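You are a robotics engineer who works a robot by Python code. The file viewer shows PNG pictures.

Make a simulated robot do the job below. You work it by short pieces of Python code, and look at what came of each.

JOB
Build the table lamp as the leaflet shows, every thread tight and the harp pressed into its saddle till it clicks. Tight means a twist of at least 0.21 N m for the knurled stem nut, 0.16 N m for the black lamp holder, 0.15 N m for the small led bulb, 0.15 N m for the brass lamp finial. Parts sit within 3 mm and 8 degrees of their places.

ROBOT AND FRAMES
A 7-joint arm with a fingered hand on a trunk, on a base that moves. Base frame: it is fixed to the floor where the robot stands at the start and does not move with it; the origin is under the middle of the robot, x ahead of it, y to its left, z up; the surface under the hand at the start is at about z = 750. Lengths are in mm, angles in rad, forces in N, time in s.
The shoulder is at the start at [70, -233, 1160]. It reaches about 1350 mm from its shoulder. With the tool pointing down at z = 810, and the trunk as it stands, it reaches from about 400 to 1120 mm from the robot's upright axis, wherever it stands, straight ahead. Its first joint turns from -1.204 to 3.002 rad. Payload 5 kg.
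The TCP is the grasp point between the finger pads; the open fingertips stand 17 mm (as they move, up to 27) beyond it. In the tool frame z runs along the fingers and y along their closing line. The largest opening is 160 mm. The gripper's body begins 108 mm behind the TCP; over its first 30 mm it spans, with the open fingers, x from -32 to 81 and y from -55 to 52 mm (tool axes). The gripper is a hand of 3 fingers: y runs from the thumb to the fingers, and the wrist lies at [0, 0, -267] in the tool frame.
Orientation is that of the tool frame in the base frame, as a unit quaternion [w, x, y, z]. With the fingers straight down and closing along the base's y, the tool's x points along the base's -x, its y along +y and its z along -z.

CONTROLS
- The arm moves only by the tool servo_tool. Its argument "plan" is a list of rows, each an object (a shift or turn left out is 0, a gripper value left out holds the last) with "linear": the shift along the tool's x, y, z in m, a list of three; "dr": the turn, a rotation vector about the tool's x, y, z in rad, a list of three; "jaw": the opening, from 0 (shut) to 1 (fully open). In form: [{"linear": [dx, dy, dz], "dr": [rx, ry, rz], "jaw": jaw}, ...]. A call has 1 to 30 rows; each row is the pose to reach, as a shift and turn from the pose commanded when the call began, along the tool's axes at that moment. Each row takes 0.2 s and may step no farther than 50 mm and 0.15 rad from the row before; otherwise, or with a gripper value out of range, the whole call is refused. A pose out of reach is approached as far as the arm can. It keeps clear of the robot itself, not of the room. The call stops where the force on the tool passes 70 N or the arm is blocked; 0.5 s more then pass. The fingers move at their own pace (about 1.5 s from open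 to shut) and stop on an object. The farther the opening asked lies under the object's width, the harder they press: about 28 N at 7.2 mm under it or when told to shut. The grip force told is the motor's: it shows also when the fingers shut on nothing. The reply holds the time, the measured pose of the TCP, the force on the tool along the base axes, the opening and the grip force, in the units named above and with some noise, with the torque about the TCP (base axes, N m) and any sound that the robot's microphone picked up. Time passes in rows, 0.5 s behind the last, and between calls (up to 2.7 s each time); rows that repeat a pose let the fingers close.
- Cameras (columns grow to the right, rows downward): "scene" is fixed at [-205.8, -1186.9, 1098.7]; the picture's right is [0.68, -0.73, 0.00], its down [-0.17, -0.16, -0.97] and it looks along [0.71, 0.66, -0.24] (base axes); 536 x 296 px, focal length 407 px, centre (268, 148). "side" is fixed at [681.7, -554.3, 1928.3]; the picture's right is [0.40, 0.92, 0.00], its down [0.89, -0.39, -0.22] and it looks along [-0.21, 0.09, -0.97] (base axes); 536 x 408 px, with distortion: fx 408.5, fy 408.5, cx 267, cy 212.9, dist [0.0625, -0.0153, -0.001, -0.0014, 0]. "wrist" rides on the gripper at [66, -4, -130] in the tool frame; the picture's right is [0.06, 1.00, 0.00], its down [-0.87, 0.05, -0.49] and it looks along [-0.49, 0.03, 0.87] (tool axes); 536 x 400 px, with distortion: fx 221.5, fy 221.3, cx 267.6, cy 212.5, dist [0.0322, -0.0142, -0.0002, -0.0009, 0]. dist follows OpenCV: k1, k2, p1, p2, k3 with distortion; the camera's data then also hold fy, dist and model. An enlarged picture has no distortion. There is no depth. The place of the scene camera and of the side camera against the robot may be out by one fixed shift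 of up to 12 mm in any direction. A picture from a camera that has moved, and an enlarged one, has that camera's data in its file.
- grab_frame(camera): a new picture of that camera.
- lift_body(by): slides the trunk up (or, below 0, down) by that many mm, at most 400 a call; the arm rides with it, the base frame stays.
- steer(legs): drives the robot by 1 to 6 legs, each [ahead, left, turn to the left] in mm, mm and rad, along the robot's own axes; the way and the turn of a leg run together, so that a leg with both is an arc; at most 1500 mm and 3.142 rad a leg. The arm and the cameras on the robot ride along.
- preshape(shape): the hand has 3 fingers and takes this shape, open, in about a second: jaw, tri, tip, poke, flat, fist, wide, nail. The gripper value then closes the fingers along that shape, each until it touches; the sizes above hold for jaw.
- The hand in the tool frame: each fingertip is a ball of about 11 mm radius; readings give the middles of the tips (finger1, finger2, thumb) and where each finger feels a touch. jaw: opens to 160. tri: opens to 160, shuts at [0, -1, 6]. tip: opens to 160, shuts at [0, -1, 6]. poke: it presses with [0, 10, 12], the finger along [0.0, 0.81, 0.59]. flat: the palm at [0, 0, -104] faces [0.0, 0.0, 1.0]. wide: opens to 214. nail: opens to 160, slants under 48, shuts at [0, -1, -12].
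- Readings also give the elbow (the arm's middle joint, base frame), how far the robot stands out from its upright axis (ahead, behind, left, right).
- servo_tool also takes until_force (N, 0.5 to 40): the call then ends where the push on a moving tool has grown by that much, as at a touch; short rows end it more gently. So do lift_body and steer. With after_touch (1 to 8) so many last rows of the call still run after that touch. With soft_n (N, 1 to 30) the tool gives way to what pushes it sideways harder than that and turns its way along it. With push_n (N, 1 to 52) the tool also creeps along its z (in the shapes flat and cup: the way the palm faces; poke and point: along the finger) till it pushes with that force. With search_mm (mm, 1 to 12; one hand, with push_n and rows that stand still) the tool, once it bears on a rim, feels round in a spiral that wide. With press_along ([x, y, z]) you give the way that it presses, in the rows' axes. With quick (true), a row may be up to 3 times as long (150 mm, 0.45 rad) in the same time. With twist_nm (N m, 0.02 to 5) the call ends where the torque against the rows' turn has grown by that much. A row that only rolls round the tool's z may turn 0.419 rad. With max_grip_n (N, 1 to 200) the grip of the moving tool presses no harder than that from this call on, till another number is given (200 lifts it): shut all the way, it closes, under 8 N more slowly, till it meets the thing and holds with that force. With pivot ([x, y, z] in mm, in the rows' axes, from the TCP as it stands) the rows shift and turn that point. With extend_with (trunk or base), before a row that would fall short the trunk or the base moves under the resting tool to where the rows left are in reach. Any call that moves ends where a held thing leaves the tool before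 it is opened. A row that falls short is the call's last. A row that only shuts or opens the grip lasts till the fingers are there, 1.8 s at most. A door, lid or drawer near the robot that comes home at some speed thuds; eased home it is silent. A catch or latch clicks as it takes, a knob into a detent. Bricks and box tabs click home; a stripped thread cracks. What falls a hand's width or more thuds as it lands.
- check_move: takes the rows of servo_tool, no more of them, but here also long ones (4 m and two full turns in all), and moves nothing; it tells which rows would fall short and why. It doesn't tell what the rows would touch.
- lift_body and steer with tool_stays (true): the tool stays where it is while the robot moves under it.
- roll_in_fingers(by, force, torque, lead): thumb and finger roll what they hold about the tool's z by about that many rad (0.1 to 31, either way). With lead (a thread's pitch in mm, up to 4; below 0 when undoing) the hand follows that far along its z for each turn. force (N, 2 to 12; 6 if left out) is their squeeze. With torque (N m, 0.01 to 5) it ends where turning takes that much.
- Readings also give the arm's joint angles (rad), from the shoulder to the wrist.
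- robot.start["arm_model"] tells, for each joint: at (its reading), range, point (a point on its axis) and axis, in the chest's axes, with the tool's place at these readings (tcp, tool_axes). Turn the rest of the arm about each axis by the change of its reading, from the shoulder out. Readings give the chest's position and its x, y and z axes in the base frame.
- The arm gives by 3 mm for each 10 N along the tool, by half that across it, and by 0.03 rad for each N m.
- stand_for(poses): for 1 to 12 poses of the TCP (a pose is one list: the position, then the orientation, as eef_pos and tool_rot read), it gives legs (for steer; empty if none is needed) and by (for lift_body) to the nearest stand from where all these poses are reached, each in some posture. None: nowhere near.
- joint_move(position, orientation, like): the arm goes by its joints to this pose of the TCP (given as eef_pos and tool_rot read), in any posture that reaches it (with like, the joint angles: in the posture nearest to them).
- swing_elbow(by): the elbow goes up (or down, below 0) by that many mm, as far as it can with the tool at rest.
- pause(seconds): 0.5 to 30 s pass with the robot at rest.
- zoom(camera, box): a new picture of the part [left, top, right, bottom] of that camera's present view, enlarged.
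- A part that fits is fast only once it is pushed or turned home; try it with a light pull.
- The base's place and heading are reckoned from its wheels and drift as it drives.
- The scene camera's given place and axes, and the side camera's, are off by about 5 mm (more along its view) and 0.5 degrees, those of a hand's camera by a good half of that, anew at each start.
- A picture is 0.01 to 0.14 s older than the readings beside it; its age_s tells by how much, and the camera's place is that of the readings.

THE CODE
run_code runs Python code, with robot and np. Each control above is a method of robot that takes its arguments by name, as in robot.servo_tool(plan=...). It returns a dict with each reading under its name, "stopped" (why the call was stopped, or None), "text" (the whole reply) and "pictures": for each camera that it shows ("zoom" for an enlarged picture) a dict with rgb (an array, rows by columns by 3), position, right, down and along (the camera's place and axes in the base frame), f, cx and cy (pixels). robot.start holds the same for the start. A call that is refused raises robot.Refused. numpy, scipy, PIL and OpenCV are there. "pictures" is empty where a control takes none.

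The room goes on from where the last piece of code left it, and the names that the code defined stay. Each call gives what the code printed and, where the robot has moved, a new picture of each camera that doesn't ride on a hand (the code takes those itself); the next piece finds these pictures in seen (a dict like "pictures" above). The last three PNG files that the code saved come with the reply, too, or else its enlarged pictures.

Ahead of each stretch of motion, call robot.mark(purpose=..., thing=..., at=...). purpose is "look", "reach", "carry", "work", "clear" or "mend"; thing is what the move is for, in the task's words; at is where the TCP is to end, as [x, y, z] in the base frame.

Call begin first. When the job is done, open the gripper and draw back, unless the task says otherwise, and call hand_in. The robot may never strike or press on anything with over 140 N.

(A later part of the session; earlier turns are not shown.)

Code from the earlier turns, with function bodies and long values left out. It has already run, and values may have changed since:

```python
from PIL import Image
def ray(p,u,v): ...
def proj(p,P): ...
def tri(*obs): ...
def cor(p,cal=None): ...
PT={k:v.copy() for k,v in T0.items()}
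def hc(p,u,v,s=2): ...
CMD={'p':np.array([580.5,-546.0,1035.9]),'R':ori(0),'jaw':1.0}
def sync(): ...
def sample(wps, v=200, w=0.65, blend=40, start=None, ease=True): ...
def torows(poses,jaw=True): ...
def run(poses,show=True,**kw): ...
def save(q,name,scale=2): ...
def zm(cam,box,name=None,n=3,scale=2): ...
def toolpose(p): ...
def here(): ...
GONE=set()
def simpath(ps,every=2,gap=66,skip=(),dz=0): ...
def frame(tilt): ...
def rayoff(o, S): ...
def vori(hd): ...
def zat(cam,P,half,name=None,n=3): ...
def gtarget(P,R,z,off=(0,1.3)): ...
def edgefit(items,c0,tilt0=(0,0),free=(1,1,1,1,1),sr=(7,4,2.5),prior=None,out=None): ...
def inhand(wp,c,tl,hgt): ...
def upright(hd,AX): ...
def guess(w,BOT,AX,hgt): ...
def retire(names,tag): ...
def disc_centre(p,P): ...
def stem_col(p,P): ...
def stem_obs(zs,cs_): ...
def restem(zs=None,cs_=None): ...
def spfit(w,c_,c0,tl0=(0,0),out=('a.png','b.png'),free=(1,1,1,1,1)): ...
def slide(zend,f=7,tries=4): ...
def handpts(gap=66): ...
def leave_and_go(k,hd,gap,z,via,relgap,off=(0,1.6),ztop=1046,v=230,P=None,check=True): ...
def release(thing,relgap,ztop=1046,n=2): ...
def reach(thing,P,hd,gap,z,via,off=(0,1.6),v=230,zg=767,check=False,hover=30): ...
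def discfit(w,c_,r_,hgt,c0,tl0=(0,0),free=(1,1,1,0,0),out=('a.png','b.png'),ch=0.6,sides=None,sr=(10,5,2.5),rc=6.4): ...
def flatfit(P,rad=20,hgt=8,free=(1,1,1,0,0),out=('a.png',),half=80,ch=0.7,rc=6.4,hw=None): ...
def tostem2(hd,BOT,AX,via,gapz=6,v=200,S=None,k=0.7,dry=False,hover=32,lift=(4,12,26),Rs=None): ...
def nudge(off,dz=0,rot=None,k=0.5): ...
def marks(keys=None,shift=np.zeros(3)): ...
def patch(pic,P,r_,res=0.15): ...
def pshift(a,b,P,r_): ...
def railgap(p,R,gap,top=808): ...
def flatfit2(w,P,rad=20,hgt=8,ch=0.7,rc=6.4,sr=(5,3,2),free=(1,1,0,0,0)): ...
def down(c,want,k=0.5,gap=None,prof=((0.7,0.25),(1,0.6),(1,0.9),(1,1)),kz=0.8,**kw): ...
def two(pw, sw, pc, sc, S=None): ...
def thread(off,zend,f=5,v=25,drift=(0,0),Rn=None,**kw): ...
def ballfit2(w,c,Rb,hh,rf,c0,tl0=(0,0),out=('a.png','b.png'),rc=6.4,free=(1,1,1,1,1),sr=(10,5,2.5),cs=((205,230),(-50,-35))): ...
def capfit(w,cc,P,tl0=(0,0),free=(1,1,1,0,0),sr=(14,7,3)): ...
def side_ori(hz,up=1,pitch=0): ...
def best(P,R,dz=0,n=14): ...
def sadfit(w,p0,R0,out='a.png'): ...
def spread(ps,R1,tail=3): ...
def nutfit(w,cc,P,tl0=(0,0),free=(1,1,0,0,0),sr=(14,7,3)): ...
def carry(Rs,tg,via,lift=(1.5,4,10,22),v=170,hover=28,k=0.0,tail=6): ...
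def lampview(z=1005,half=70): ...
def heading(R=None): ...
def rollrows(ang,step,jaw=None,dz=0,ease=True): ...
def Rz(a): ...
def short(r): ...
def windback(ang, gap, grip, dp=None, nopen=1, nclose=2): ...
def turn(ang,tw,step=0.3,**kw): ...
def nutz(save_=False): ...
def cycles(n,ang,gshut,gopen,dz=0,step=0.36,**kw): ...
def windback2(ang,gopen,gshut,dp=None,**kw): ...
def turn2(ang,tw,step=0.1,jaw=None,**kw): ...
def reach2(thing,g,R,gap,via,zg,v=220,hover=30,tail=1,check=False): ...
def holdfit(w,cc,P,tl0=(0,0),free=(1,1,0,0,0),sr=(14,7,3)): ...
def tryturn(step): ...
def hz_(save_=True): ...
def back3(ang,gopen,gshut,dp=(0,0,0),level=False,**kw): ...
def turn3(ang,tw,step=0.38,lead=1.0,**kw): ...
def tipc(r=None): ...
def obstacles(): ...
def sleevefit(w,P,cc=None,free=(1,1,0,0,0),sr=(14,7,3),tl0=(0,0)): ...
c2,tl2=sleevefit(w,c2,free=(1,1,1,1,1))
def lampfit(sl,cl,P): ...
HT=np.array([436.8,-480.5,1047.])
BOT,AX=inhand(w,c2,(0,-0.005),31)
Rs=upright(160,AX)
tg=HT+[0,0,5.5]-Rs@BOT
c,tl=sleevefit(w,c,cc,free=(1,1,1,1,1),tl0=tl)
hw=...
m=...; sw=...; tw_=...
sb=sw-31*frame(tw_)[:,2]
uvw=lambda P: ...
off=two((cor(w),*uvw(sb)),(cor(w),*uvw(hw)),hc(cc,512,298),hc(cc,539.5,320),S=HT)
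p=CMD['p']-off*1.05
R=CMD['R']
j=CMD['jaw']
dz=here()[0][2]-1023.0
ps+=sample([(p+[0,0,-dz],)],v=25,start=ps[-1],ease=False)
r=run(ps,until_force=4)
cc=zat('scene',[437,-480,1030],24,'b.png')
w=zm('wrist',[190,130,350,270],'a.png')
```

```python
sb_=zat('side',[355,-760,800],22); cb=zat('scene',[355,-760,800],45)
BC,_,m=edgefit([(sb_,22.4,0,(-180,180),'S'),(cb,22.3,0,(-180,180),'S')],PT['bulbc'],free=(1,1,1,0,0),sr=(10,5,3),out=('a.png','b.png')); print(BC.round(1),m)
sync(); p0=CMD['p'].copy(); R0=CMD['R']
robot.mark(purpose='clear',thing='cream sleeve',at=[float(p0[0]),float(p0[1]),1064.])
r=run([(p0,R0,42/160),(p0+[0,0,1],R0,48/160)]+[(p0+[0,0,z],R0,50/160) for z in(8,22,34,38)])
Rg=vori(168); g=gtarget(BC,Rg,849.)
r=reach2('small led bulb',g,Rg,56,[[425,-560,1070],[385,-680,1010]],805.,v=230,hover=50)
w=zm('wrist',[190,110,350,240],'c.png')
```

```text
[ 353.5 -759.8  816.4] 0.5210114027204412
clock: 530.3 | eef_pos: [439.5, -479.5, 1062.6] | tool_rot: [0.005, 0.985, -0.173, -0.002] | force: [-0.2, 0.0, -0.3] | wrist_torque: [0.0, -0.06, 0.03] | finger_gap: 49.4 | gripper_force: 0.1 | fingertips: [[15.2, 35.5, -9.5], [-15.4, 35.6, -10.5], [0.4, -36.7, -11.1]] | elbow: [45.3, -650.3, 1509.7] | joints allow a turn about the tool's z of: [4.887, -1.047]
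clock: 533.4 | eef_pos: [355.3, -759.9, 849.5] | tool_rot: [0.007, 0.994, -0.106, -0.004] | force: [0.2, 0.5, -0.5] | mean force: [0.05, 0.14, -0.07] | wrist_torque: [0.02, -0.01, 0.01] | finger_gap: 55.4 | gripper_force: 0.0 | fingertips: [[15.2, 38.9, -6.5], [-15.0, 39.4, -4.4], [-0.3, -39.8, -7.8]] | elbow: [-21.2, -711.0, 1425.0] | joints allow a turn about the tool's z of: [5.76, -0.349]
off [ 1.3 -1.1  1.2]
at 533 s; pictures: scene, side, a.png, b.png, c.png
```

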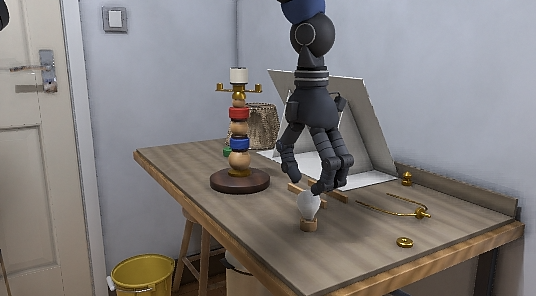

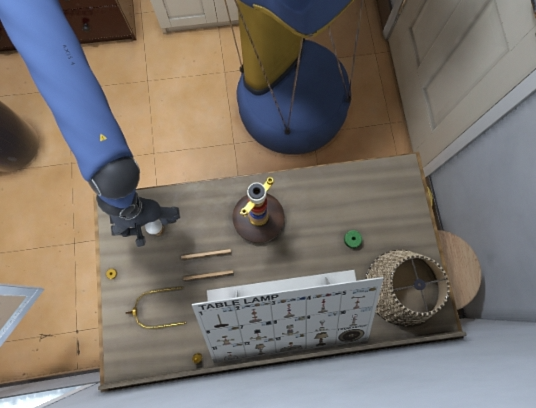

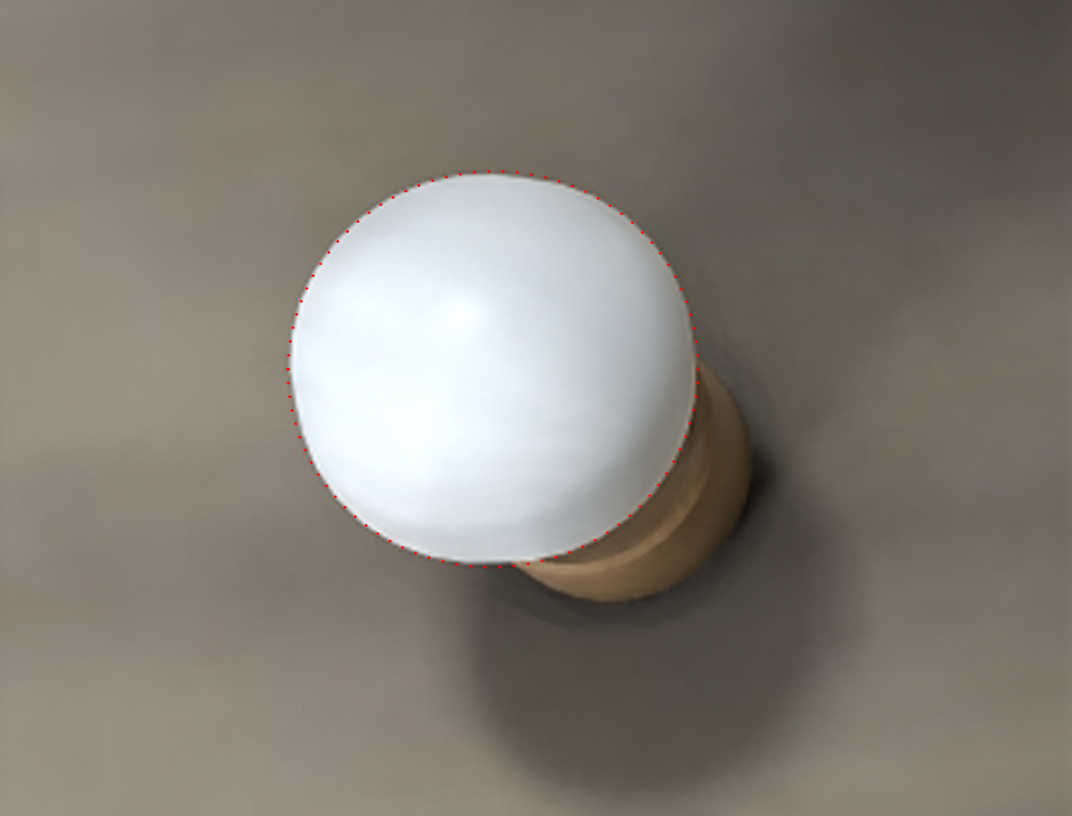

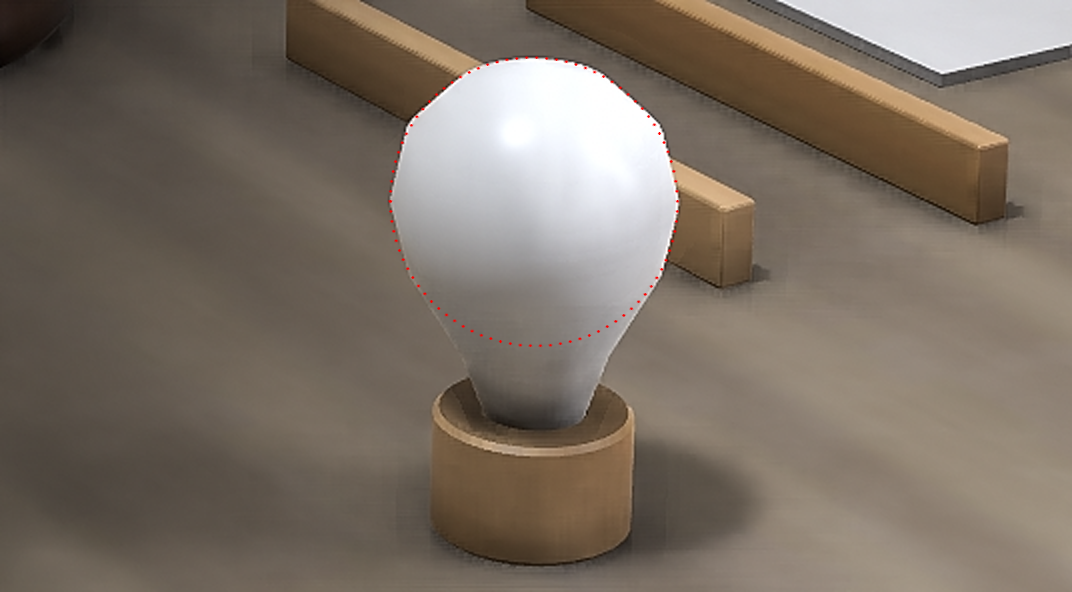

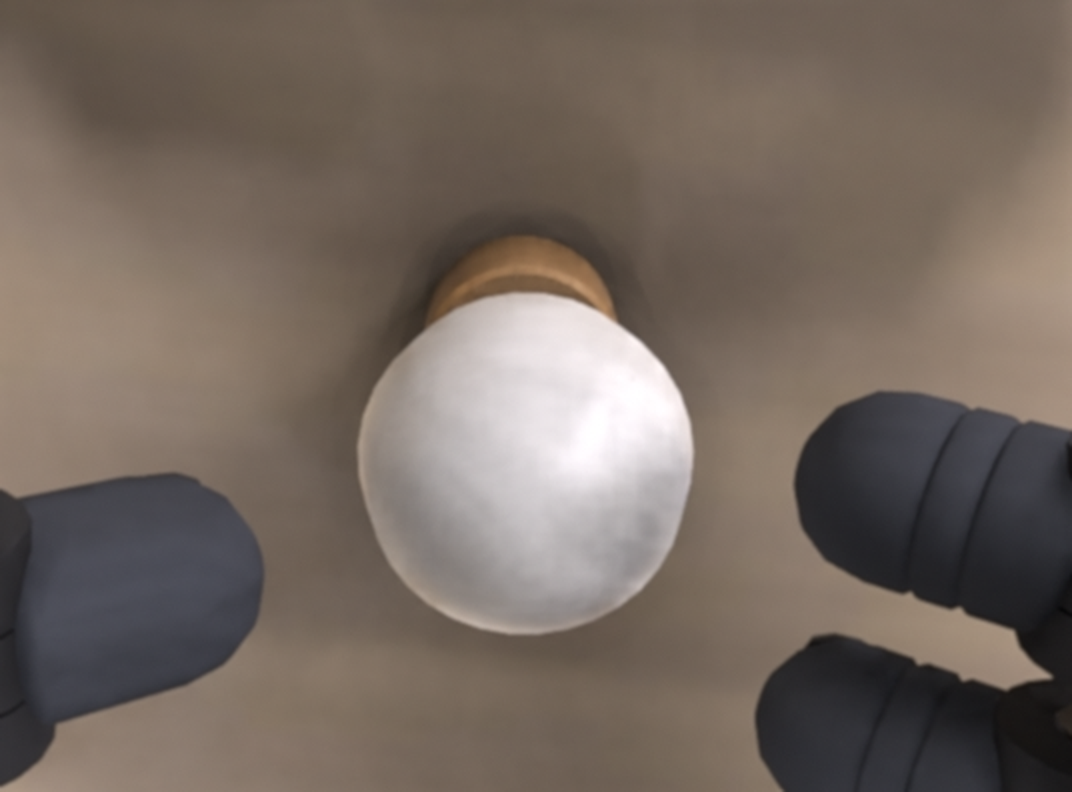

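```python
def bulbfit(w,P,cc=None,free=(1,1,0,0,0),sr=(12,6,3),ca=((170,260),(-80,10))):
    it=[(w,22.1,0,(-180,180),'S')]
    if cc is not None: it+=[(cc,22.2,0,a,'S') for a in ca]
    c,tl,m=edgefit(it,P,free=free,sr=sr,out=('a.png','b.png')); p,R=toolpose(w); print(c.round(1),round(m,2),'in tool',(R.T@(c-p)).round(1)); return c
c=bulbfit(w,BC+[0,0,0.8])
r=down(c,[0,0.8,-12.3],k=0.5,prof=((0.7,0.2),(1,0.5),(1,0.8),(1,0.96),(1,1)))
w=zm('wrist',[190,130,350,270]); cc=zat('scene',[355,-760,805],36); c2=bulbfit(w,c); save(cc,'b.png',2)
```

```text
[ 353.6 -760.2  817.2] 0.85 in tool [-1.   0.5 33.4]
e [ 1.3 -1.1  1.2] d [ -0.7  -0.5 -45. ] des [ 353.7 -759.6  804.9]
clock: 534.6 | eef_pos: [353.1, -762.2, 804.2] | tool_rot: [0.007, 0.994, -0.106, -0.004] | force: [-0.2, -0.4, 0.7] | wrist_torque: [-0.01, 0.02, 0.0] | finger_gap: 55.4 | gripper_force: 0.1 | fingertips: [[15.2, 38.9, -6.5], [-15.0, 39.4, -4.4], [-0.3, -39.8, -7.8]] | elbow: [-9.0, -724.3, 1404.7] | joints allow a turn about the tool's z of: [5.76, -0.349]
[ 355.3 -759.8  817.2] 0.98 in tool [  2.   -1.1 -12.3]
at 535 s; pictures: scene, side, a.png, b.png
```

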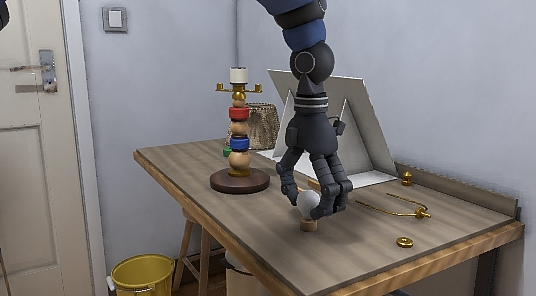

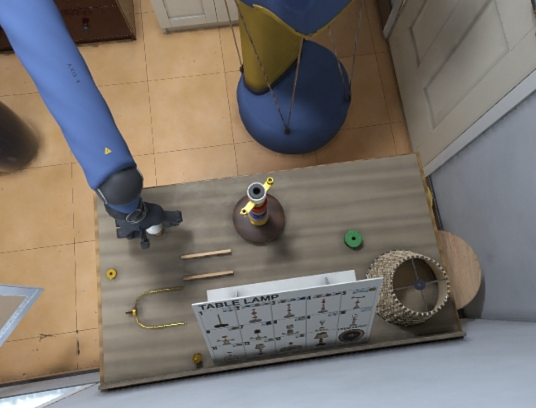

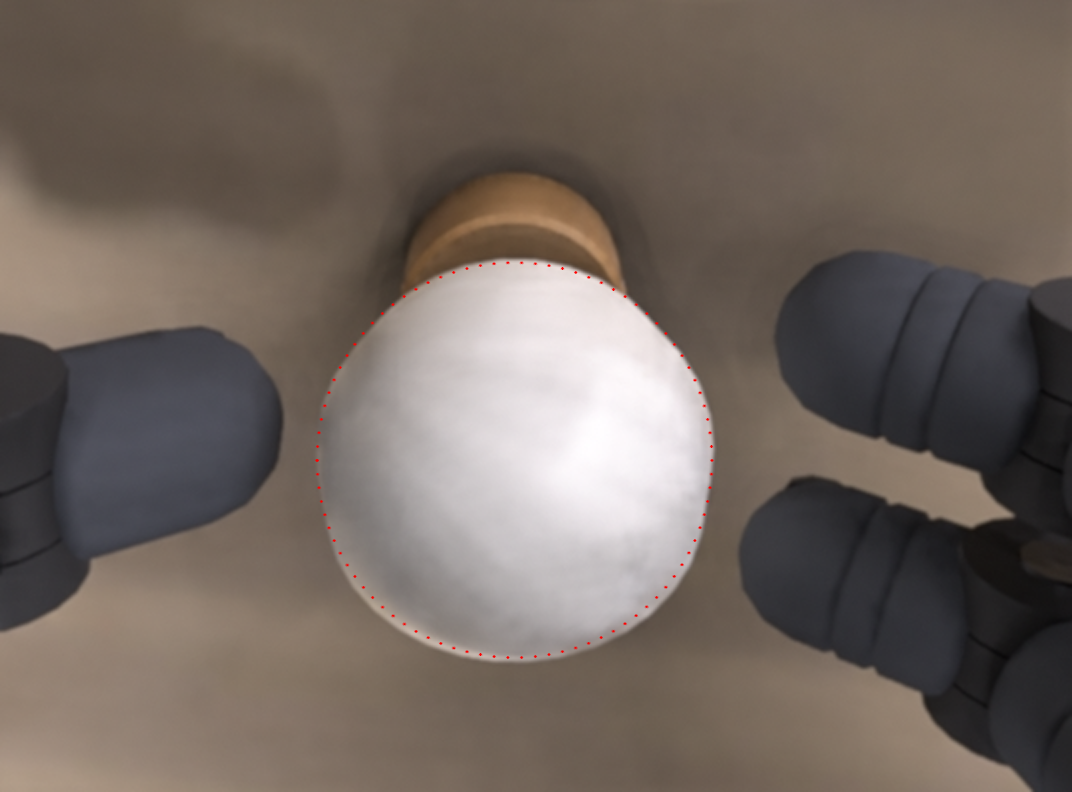

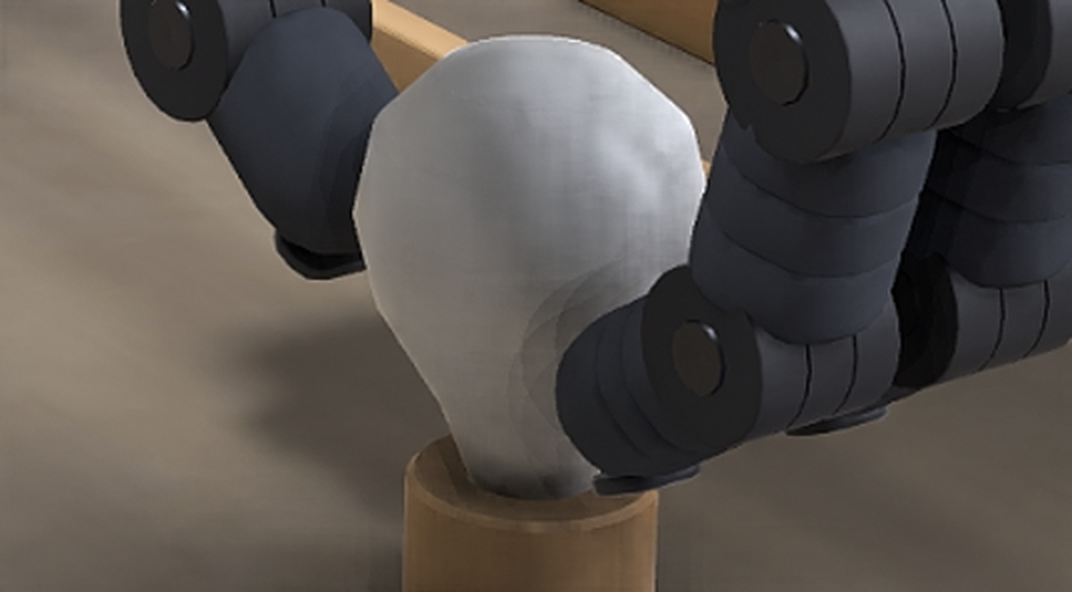

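```python
R=CMD['R']; d=R@np.array([2.2,-1.9,0.]); p=CMD['p']+d*0.9+[0,0,0.3]
r=run([(p,R,50/160),(p,R,45/160),(p,R,28/160),(p,R,28/160)],max_grip_n=10); print(r['touch'],tipc())
w=zm('wrist',[190,130,350,270]); cc=zat('scene',[355,-760,805],36); c2=bulbfit(w,c,free=(1,1,1,0,0)); save(cc,'b.png',2)
```

```text
clock: 537.5 | eef_pos: [356.2, -760.6, 805.1] | tool_rot: [0.007, 0.994, -0.106, -0.004] | force: [0.9, -0.6, 0.4] | mean force: [0.02, -0.09, -0.23] | wrist_torque: [0.01, 0.02, 0.0] | finger_gap: 38.3 | gripper_force: 8.2 | fingertips: [[14.8, 29.2, -11.7], [-15.1, 29.6, -12.1], [-0.3, -29.2, -14.8]] | touch: [[11.4, 21.9, -13.5], [-10.9, 23.0, -13.2], [0.1, -19.8, -15.6]] | elbow: [-8.5, -725.5, 1404.8] | joints allow a turn about the tool's z of: [5.76, -0.349]
[[11.4, 21.9, -13.5], [-10.9, 23.0, -13.2], [0.1, -19.8, -15.6]] [-0.51644675  2.00810524]
[ 356.8 -760.7  820.4] 0.83 in tool [  1.2   1.7 -16.6]
at 538 s; pictures: scene, side, a.png, b.png
```

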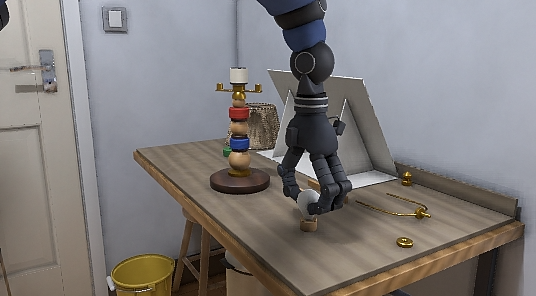

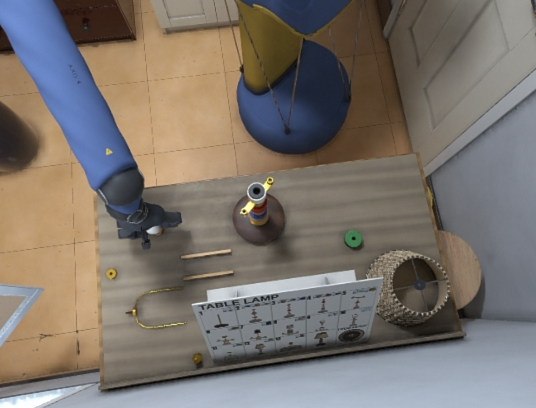

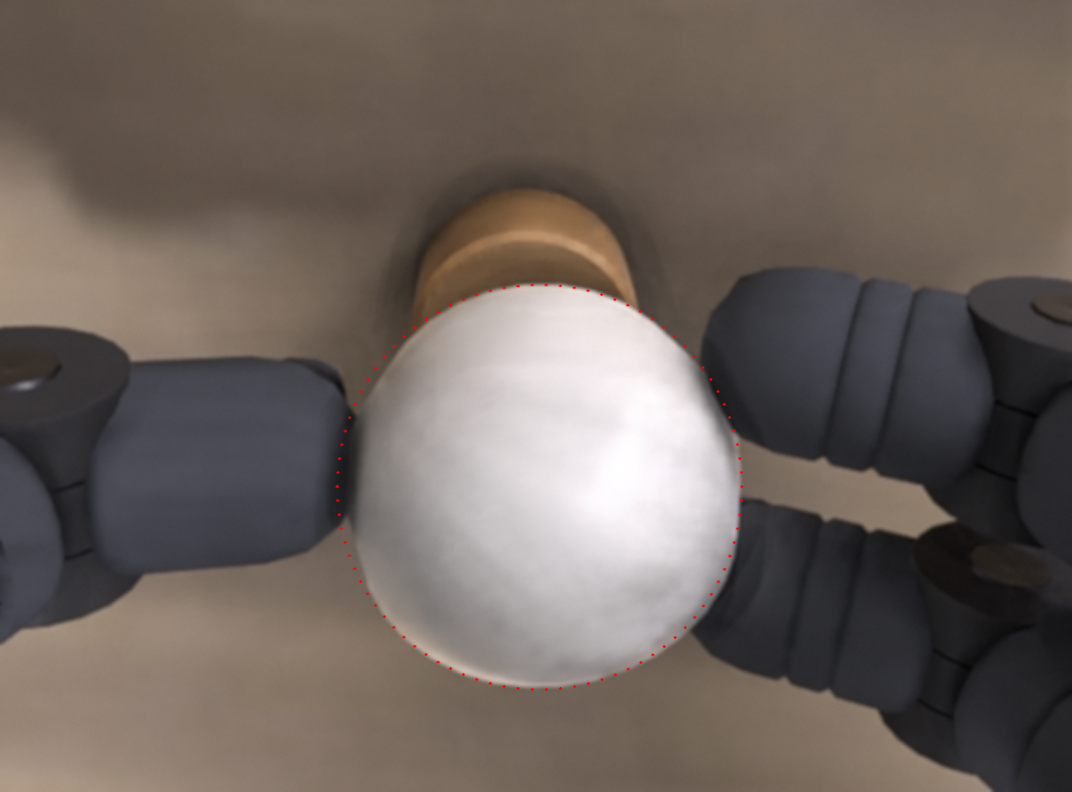

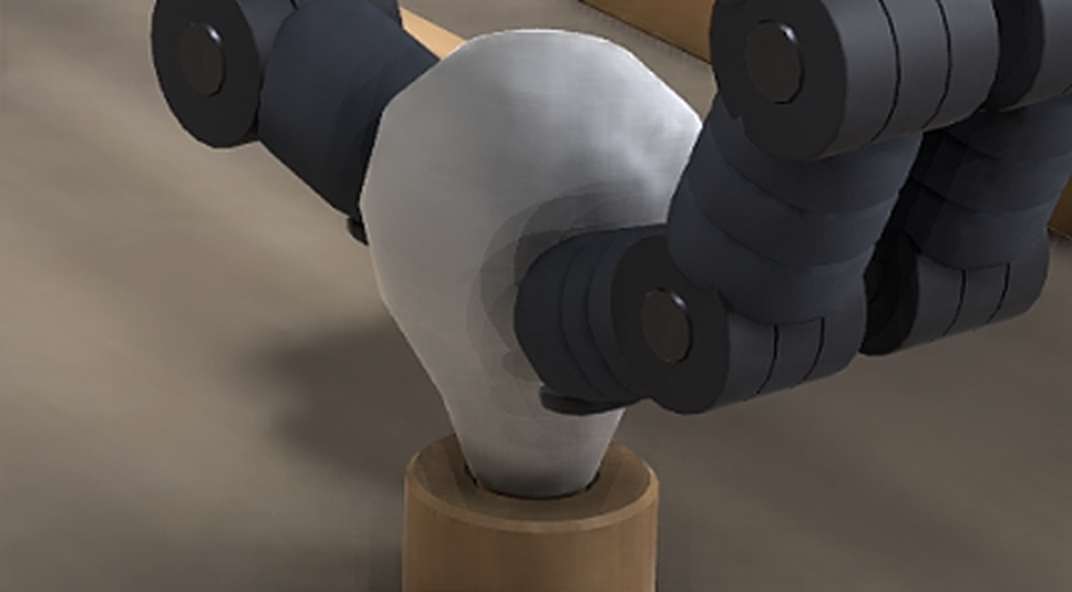

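```python
robot.mark(purpose='carry',thing='small led bulb',at=[437.,-480.5,1075.])
p=CMD['p'].copy(); R=CMD['R']; j=CMD['jaw']
r=run([(p+[0,0,z],R,j) for z in(2,7,15,26,40)]); print(r['touch'])
w=zm('wrist',[190,130,350,270],'a.png'); cb1=zat('scene',[356,-760,830],45,'b.png'); pb1=here()
```

```text
clock: 538.9 | eef_pos: [356.6, -757.9, 845.8] | tool_rot: [0.008, 0.994, -0.106, -0.003] | force: [-0.1, 0.4, -0.2] | wrist_torque: [0.01, 0.01, 0.01] | finger_gap: 37.5 | gripper_force: 10.1 | fingertips: [[14.8, 29.2, -11.7], [-14.6, 29.8, -10.2], [-0.3, -29.2, -14.8]] | touch: [[11.2, 22.1, -14.4], [-10.4, 21.9, -12.9], [0.0, -20.6, -15.9]] | elbow: [-24.5, -717.0, 1423.3] | joints allow a turn about the tool's z of: [5.76, -0.349]
[[11.2, 22.1, -14.4], [-10.4, 21.9, -12.9], [0.0, -20.6, -15.9]]
at 539 s; pictures: scene, side, a.png, b.png
```

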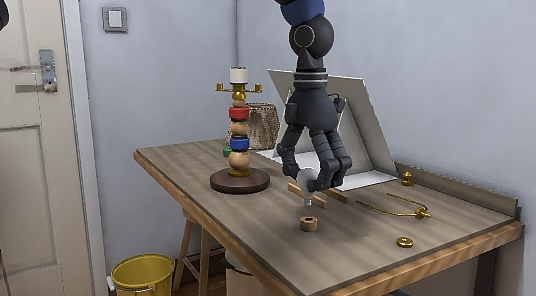

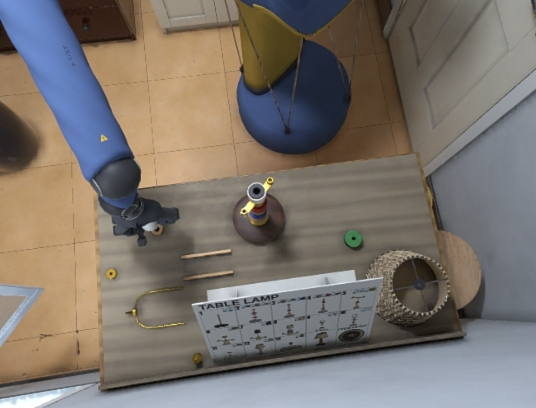

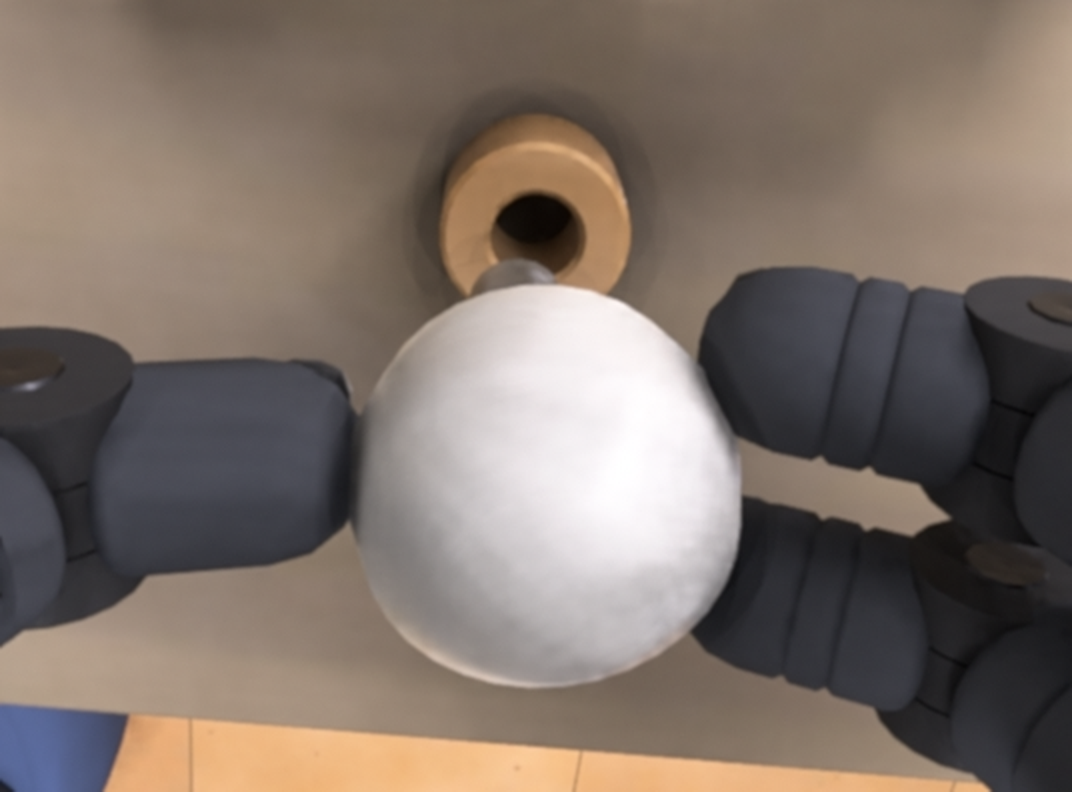

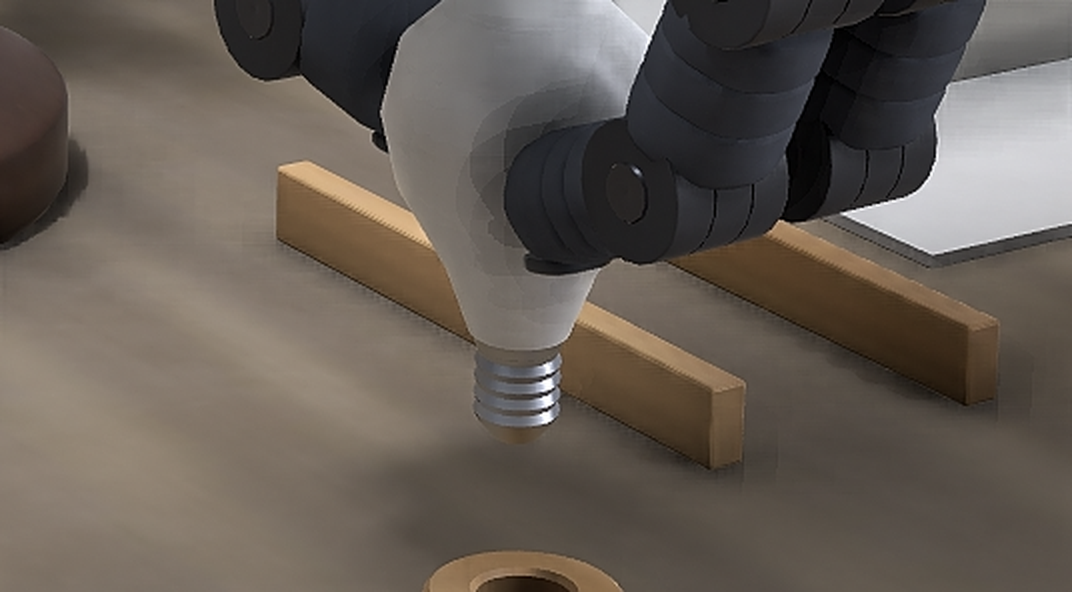

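```python
cb2=zat('scene',[356,-760,840],50)
def bulbpose(w,cc,G0,T0,ga=((150,250),)):
    G,_,m1=edgefit([(w,22.2,0,(-180,180),'S')]+[(cc,22.2,0,a,'S') for a in ga],G0,free=(1,1,1,0,0),sr=(10,5,3),out=('a.png','b.png'))
    T,_,m2=edgefit([(w,6.9,0,(-50,50)),(cc,6.9,(1,9),1,'C'),(cc,6.9,(1,9),-1,'C'),(cc,6.6,-0.5,(-80,80))],T0,free=(1,1,1,0,0),sr=(8,4,2),out=('c.png','d.png'))
    return G,T,m1,m2
o=[hc(w,513,302),hc(cb1,517.5,412)]; T0,res=tri(*o); print(T0,res)
p,R=toolpose(w); G,T,m1,m2=bulbpose(w,cb2,p+R@[0.3,1.8,-14],T0); print(G.round(1),T.round(1),m1,m2,(R.T@(G-p)).round(1),(R.T@(T-p)).round(1),(G-T).round(1))
Image.open('b.png').save('b.png'); Image.open('c.png').save('c.png'); Image.open('d.png').save('d.png')
```

```text
[ 356.47347768 -757.07531086  809.67675111] [np.float64(0.4051089404406738), np.float64(0.40510894044069873)]
[ 355.7 -759.8  861.9] [ 356.2 -756.5  810.4] 1.216214166312383 0.5782154179737158 [  0.7   1.9 -15.9] [ 0.7 -2.3 35.6] [-0.4 -3.4 51.5]
at 539 s; pictures: b.png, c.png, d.png
```

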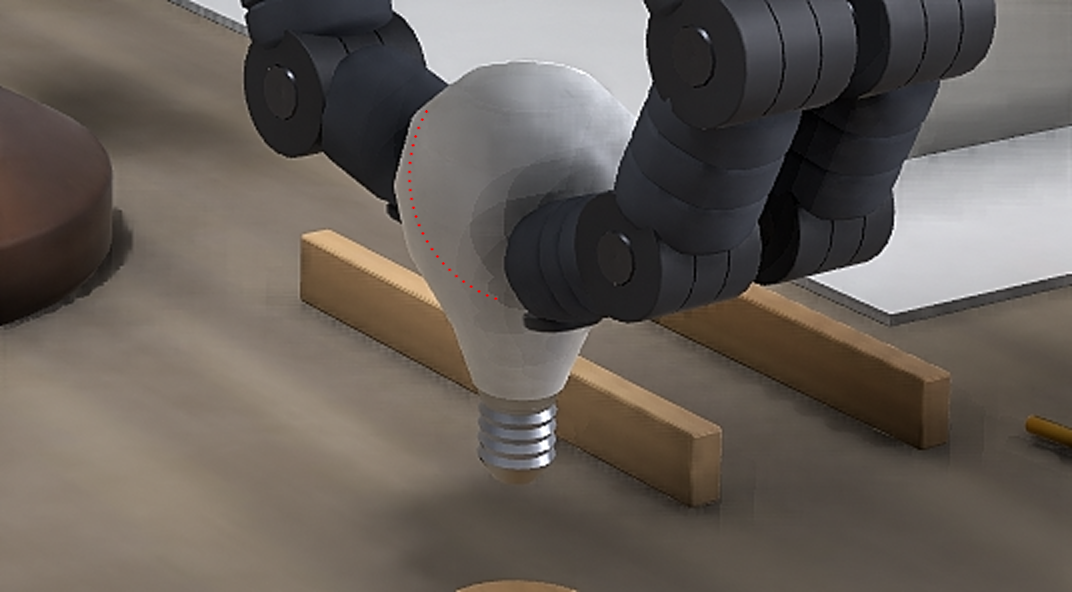

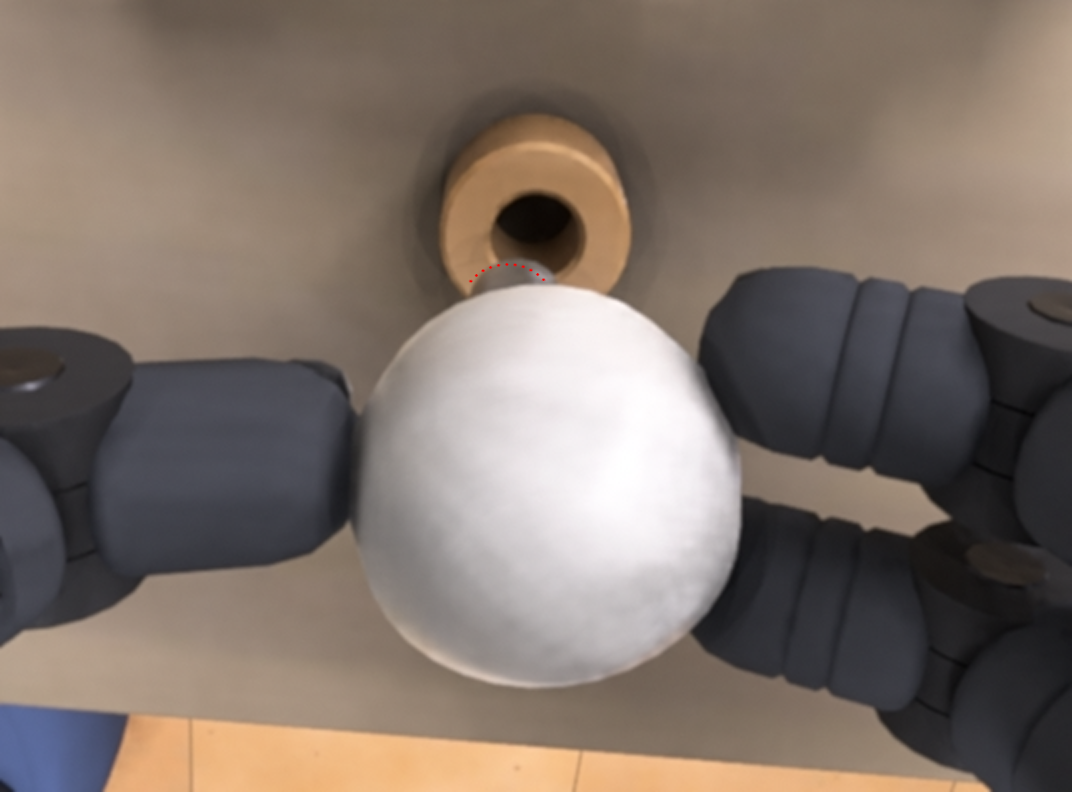

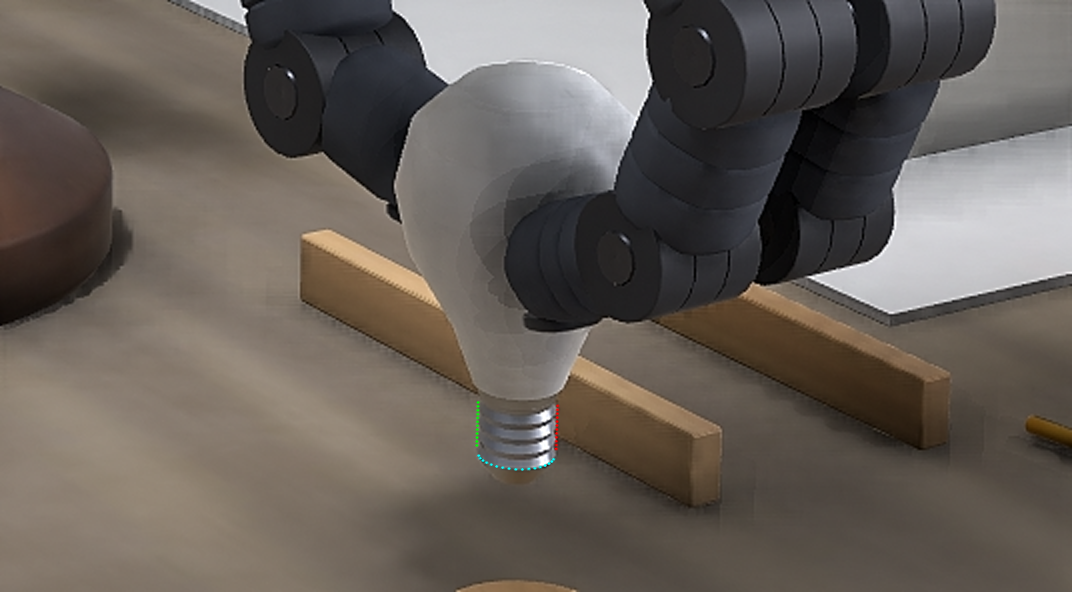

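```python
p,R=toolpose(w)
def intool(w,u,v,z):
    p,R=toolpose(w); o,d=ray(*hc(w,u,v)); o=R.T@(o-p); d=R.T@d; return o+d*(z-o[2])/d[2]
Gw,_,m=edgefit([(w,22.2,0,a,'S') for a in((-180,-150),(-110,-30),(30,150),(150,180))],p+R@[0.3,2.2,-15],free=(1,1,0,0,0),sr=(8,4,2),out=('a.png',)); Gt=R.T@(Gw-p); print('G',Gt.round(1),m)
Tw,_,m=edgefit([(w,6.9,0,(-50,50))],p+R@[2,-1.6,35.5],free=(1,1,0,0,0),sr=(3,2),out=('b.png',)); Tt=R.T@(Tw-p); print('T',Tt.round(1),m, (Tw-Gw).round(1))
a=rayoff(hc(cb2,517.5,455),Gw)-rayoff(hc(cb2,523.5,187),Gw); print('scene lateral T-G',a.round(2))
```

```text
G [  0.4   2.7 -15. ] 0.8469465932599383
T [ 1.7 -0.9 35.5] 0.13453870949937274 [  1.7   2.5 -50.6]
scene lateral T-G [ 0.28 -0.37  0.  ]
at 539 s; pictures: a.png, b.png
```

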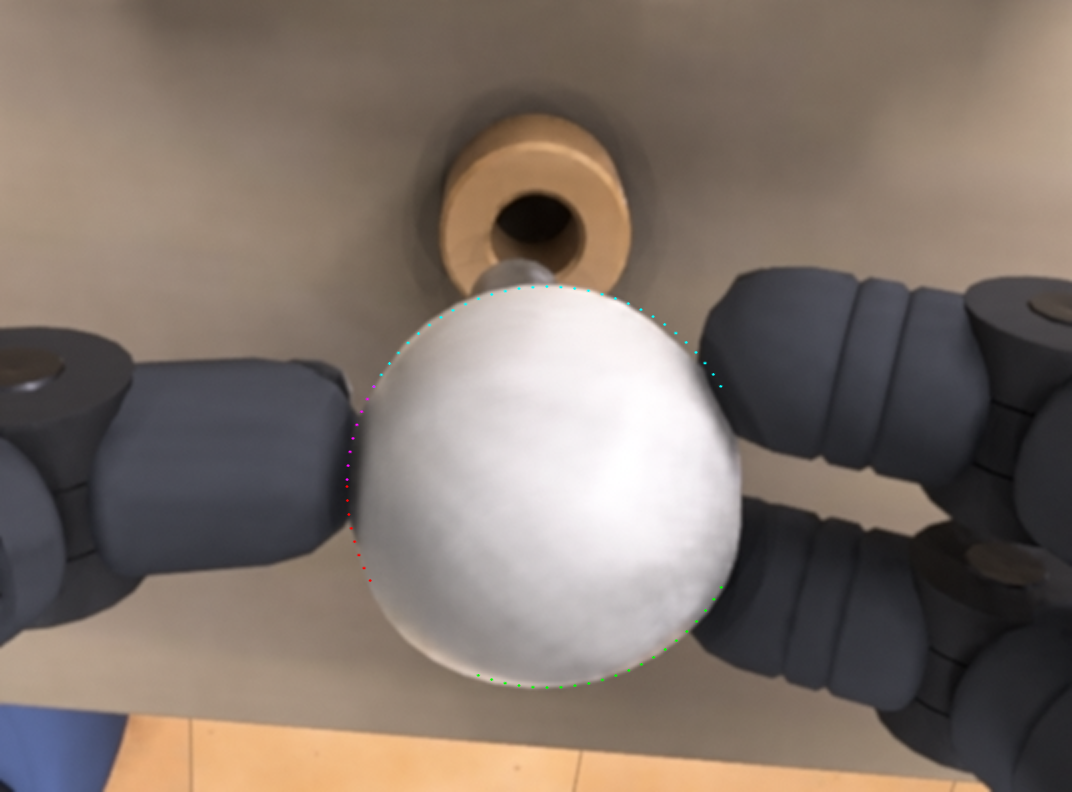

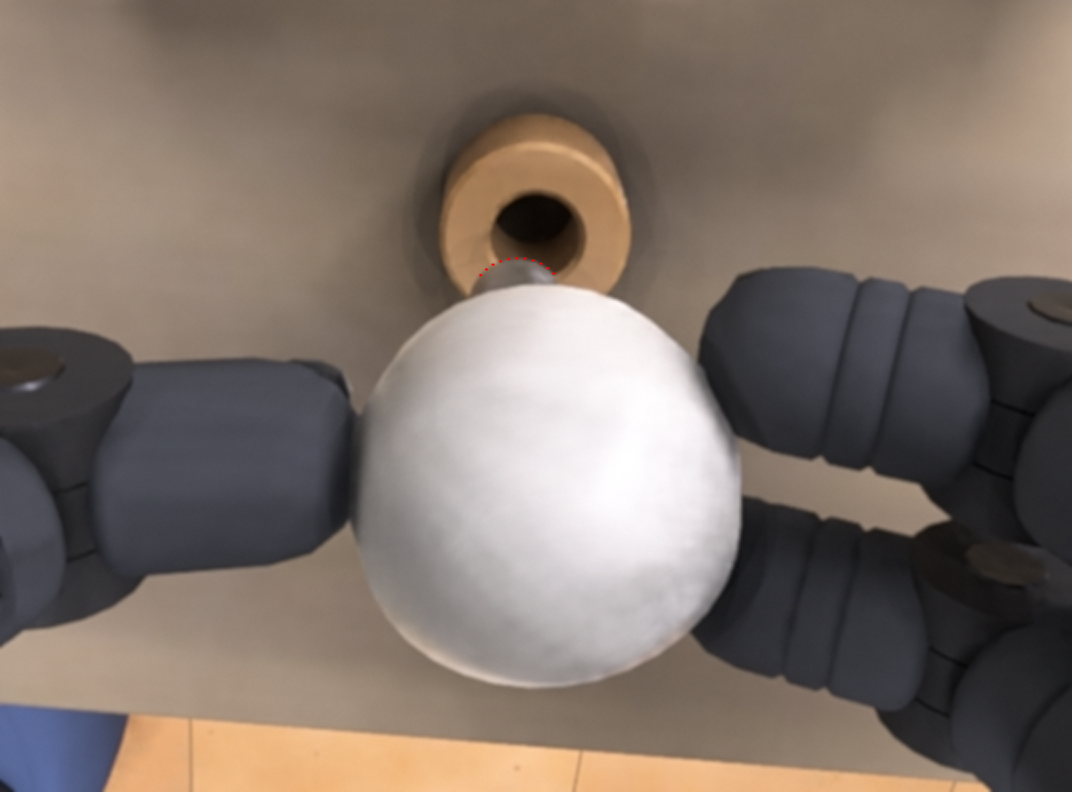

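```python
Gt=np.array([0.3,2.6,-15.]); Tt=np.array([2.4,-0.8,35.5]); AX=(Gt-Tt)/np.linalg.norm(Gt-Tt)
Rs=upright(150,AX); tg=HT+[0,0,10.5]-Rs@Tt; print(tg)
ps=carry(Rs,tg,[[362,-745,930],[405,-620,1120]],lift=(),v=200,hover=22)
simpath(ps,3,skip=('bulb',)); print(robot.check_move(plan=torows(ps[:30],False))['text'].split('\n')[0])
print([ (a+b@Tt).round(0) for a,b,_ in ps[-12:]])
r=run(ps); GONE.add('bulb')
w=zm('wrist',[190,110,350,250],'a.png'); cc=zat('scene',[437,-480,1075],36,'b.png'); print(r['touch'])
```

```text
[ 436.79266762 -478.6623342  1093.04255099]
18 max turn 0.026
0 [ 357. -755.  865.] e0 m0.31 j2 [ 0.6  2.3 -1.2  1.9 -1.   0.3 -2.6] [ -20. -714. 1431.] [(102, 'table'), (123, 'wrail'), (174, 'stem')]
3 [ 371. -718.  971.] e0 m0.21 j2 [ 0.5  2.4 -1.   2.  -1.1  0.5 -2.5] [ -28. -678. 1488.] [(125, 'sock'), (143, 'stem'), (168, 'leaflet')]
6 [ 393. -655. 1066.] e0 m0.14 j2 [ 0.5  2.4 -0.8  2.  -1.2  0.6 -2.3] [ -21. -641. 1533.] [(100, 'stem'), (101, 'sock'), (206, 'leaflet')]
9 [ 416. -571. 1118.] e0 m0.12 j2 [ 0.4  2.4 -0.6  2.  -1.2  0.7 -2.1] [   3. -614. 1560.] [(74, 'stem'), (107, 'sock'), (220, 'leaflet')]
12 [ 437. -479. 1112.] e0 m0.15 j2 [ 0.3  2.4 -0.4  2.1 -1.2  0.7 -1.9] [  49. -603. 1562.] [(63, 'stem'), (105, 'sock'), (219, 'leaflet')]
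15 [ 437. -479. 1095.] e0 m0.17 j2 [ 0.3  2.4 -0.4  2.1 -1.2  0.7 -1.8] [  54. -609. 1555.] [(46, 'stem'), (89, 'sock'), (212, 'leaflet')]
17 [ 437. -479. 1093.] e0 m0.17 j2 [ 0.3  2.4 -0.4  2.1 -1.2  0.7 -1.8] [  54. -610. 1555.] [(44, 'stem'), (87, 'sock'), (211, 'leaflet')]
every row is in reach
[array([ 394., -657., 1031.]), array([ 401., -634., 1058.]), array([ 409., -606., 1076.]), array([ 417., -572., 1082.]), array([ 425., -535., 1081.]), array([ 433., -497., 1080.]), array([ 437., -481., 1076.]), array([ 437., -481., 1069.]), array([ 437., -481., 1062.]), array([ 437., -481., 1060.]), array([ 437., -481., 1058.]), array([ 437., -481., 1058.])]
clock: 543.2 | eef_pos: [435.1, -478.5, 1092.8] | tool_rot: [0.026, 0.965, -0.258, -0.029] | force: [0.3, 0.6, 0.1] | wrist_torque: [-0.03, -0.02, -0.01] | finger_gap: 37.0 | gripper_force: 10.0 | fingertips: [[14.8, 29.2, -11.7], [-14.6, 29.8, -10.2], [-0.3, -29.2, -14.8]] | touch: [[10.9, 22.3, -14.6], [-10.9, 23.6, -12.6], [-0.1, -20.5, -16.1]] | elbow: [53.8, -615.0, 1547.6] | joints allow a turn about the tool's z of: [4.887, -1.222]
[[10.9, 22.3, -14.6], [-10.9, 23.6, -12.6], [-0.1, -20.5, -16.1]]
at 543 s; pictures: scene, side, a.png, b.png
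```

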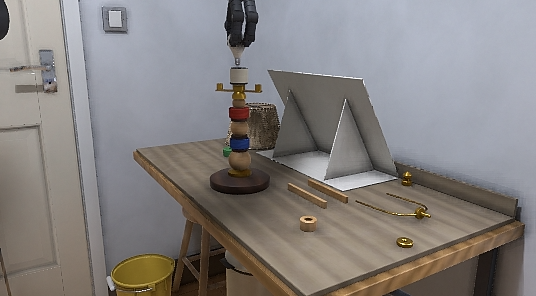

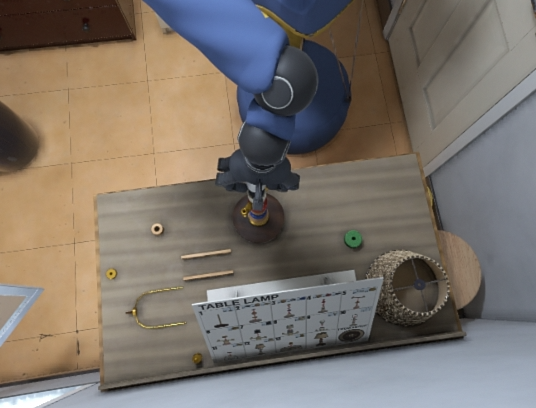

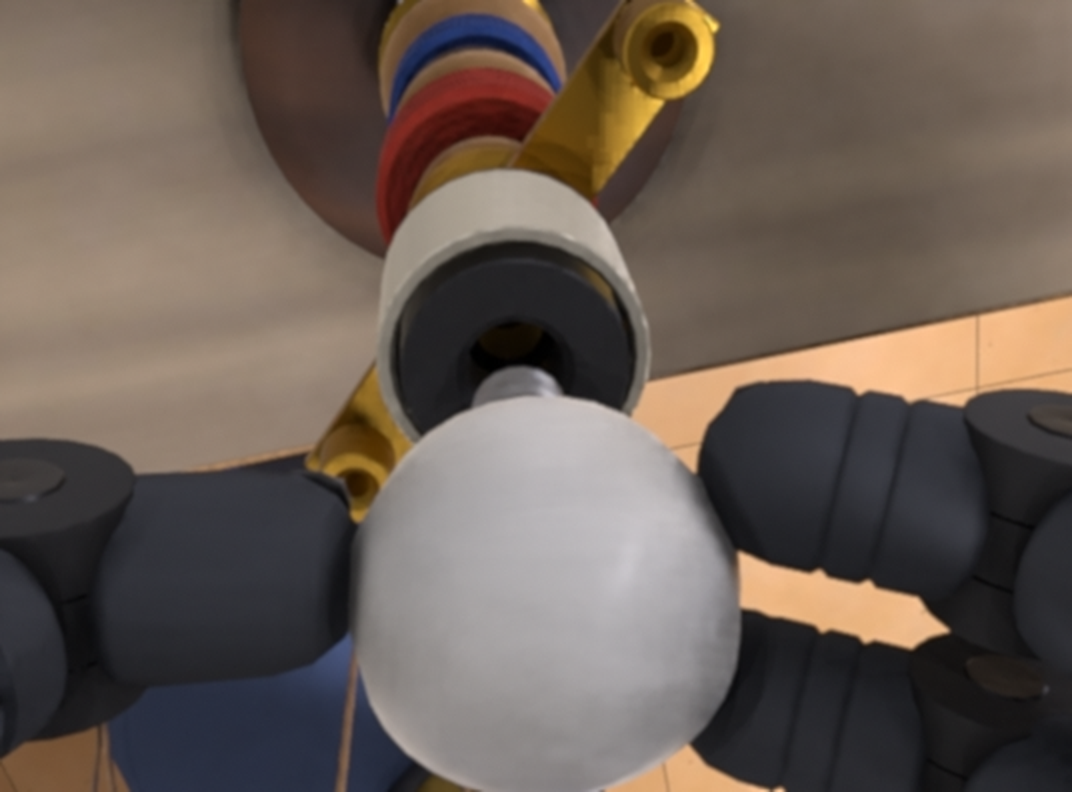

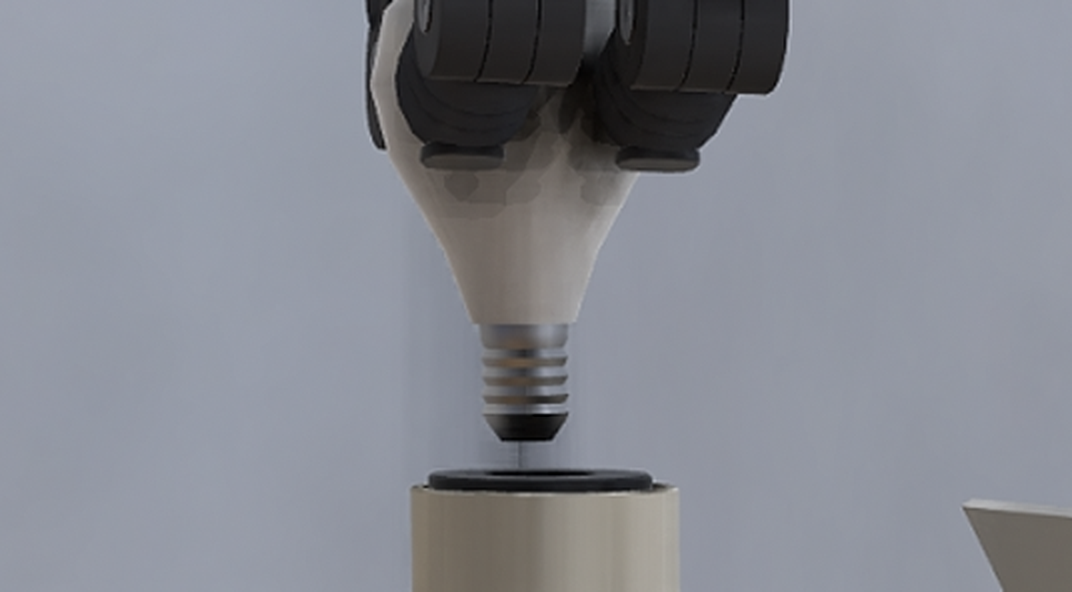

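```python
p,R=toolpose(w)
Tw,_,m=edgefit([(w,6.9,0,(-50,50))],p+R@Tt,free=(1,1,0,0,0),sr=(4,2))
hw,_,m2=edgefit([(w,17.2,-0.2,(-100,100)),(w,8.9,0,(-70,70))],HT,free=(1,1,0,0,0),sr=(10,5,2),out=('a.png',)); print(Tw.round(1),hw.round(1),m,m2)
off=two((cor(w),*uvw(Tw)),(cor(w),*uvw(hw)),hc(cc,526,412),hc(cc,540.5,472),S=HT)
```

```text
[ 436.  -480.9 1057.7] [ 439.8 -481.2 1047. ] 0.1236801247178098 0.48981587097323065
per camera [-0.97 -2.16] off [-2.92  0.  ]
at 543 s; pictures: a.png
```

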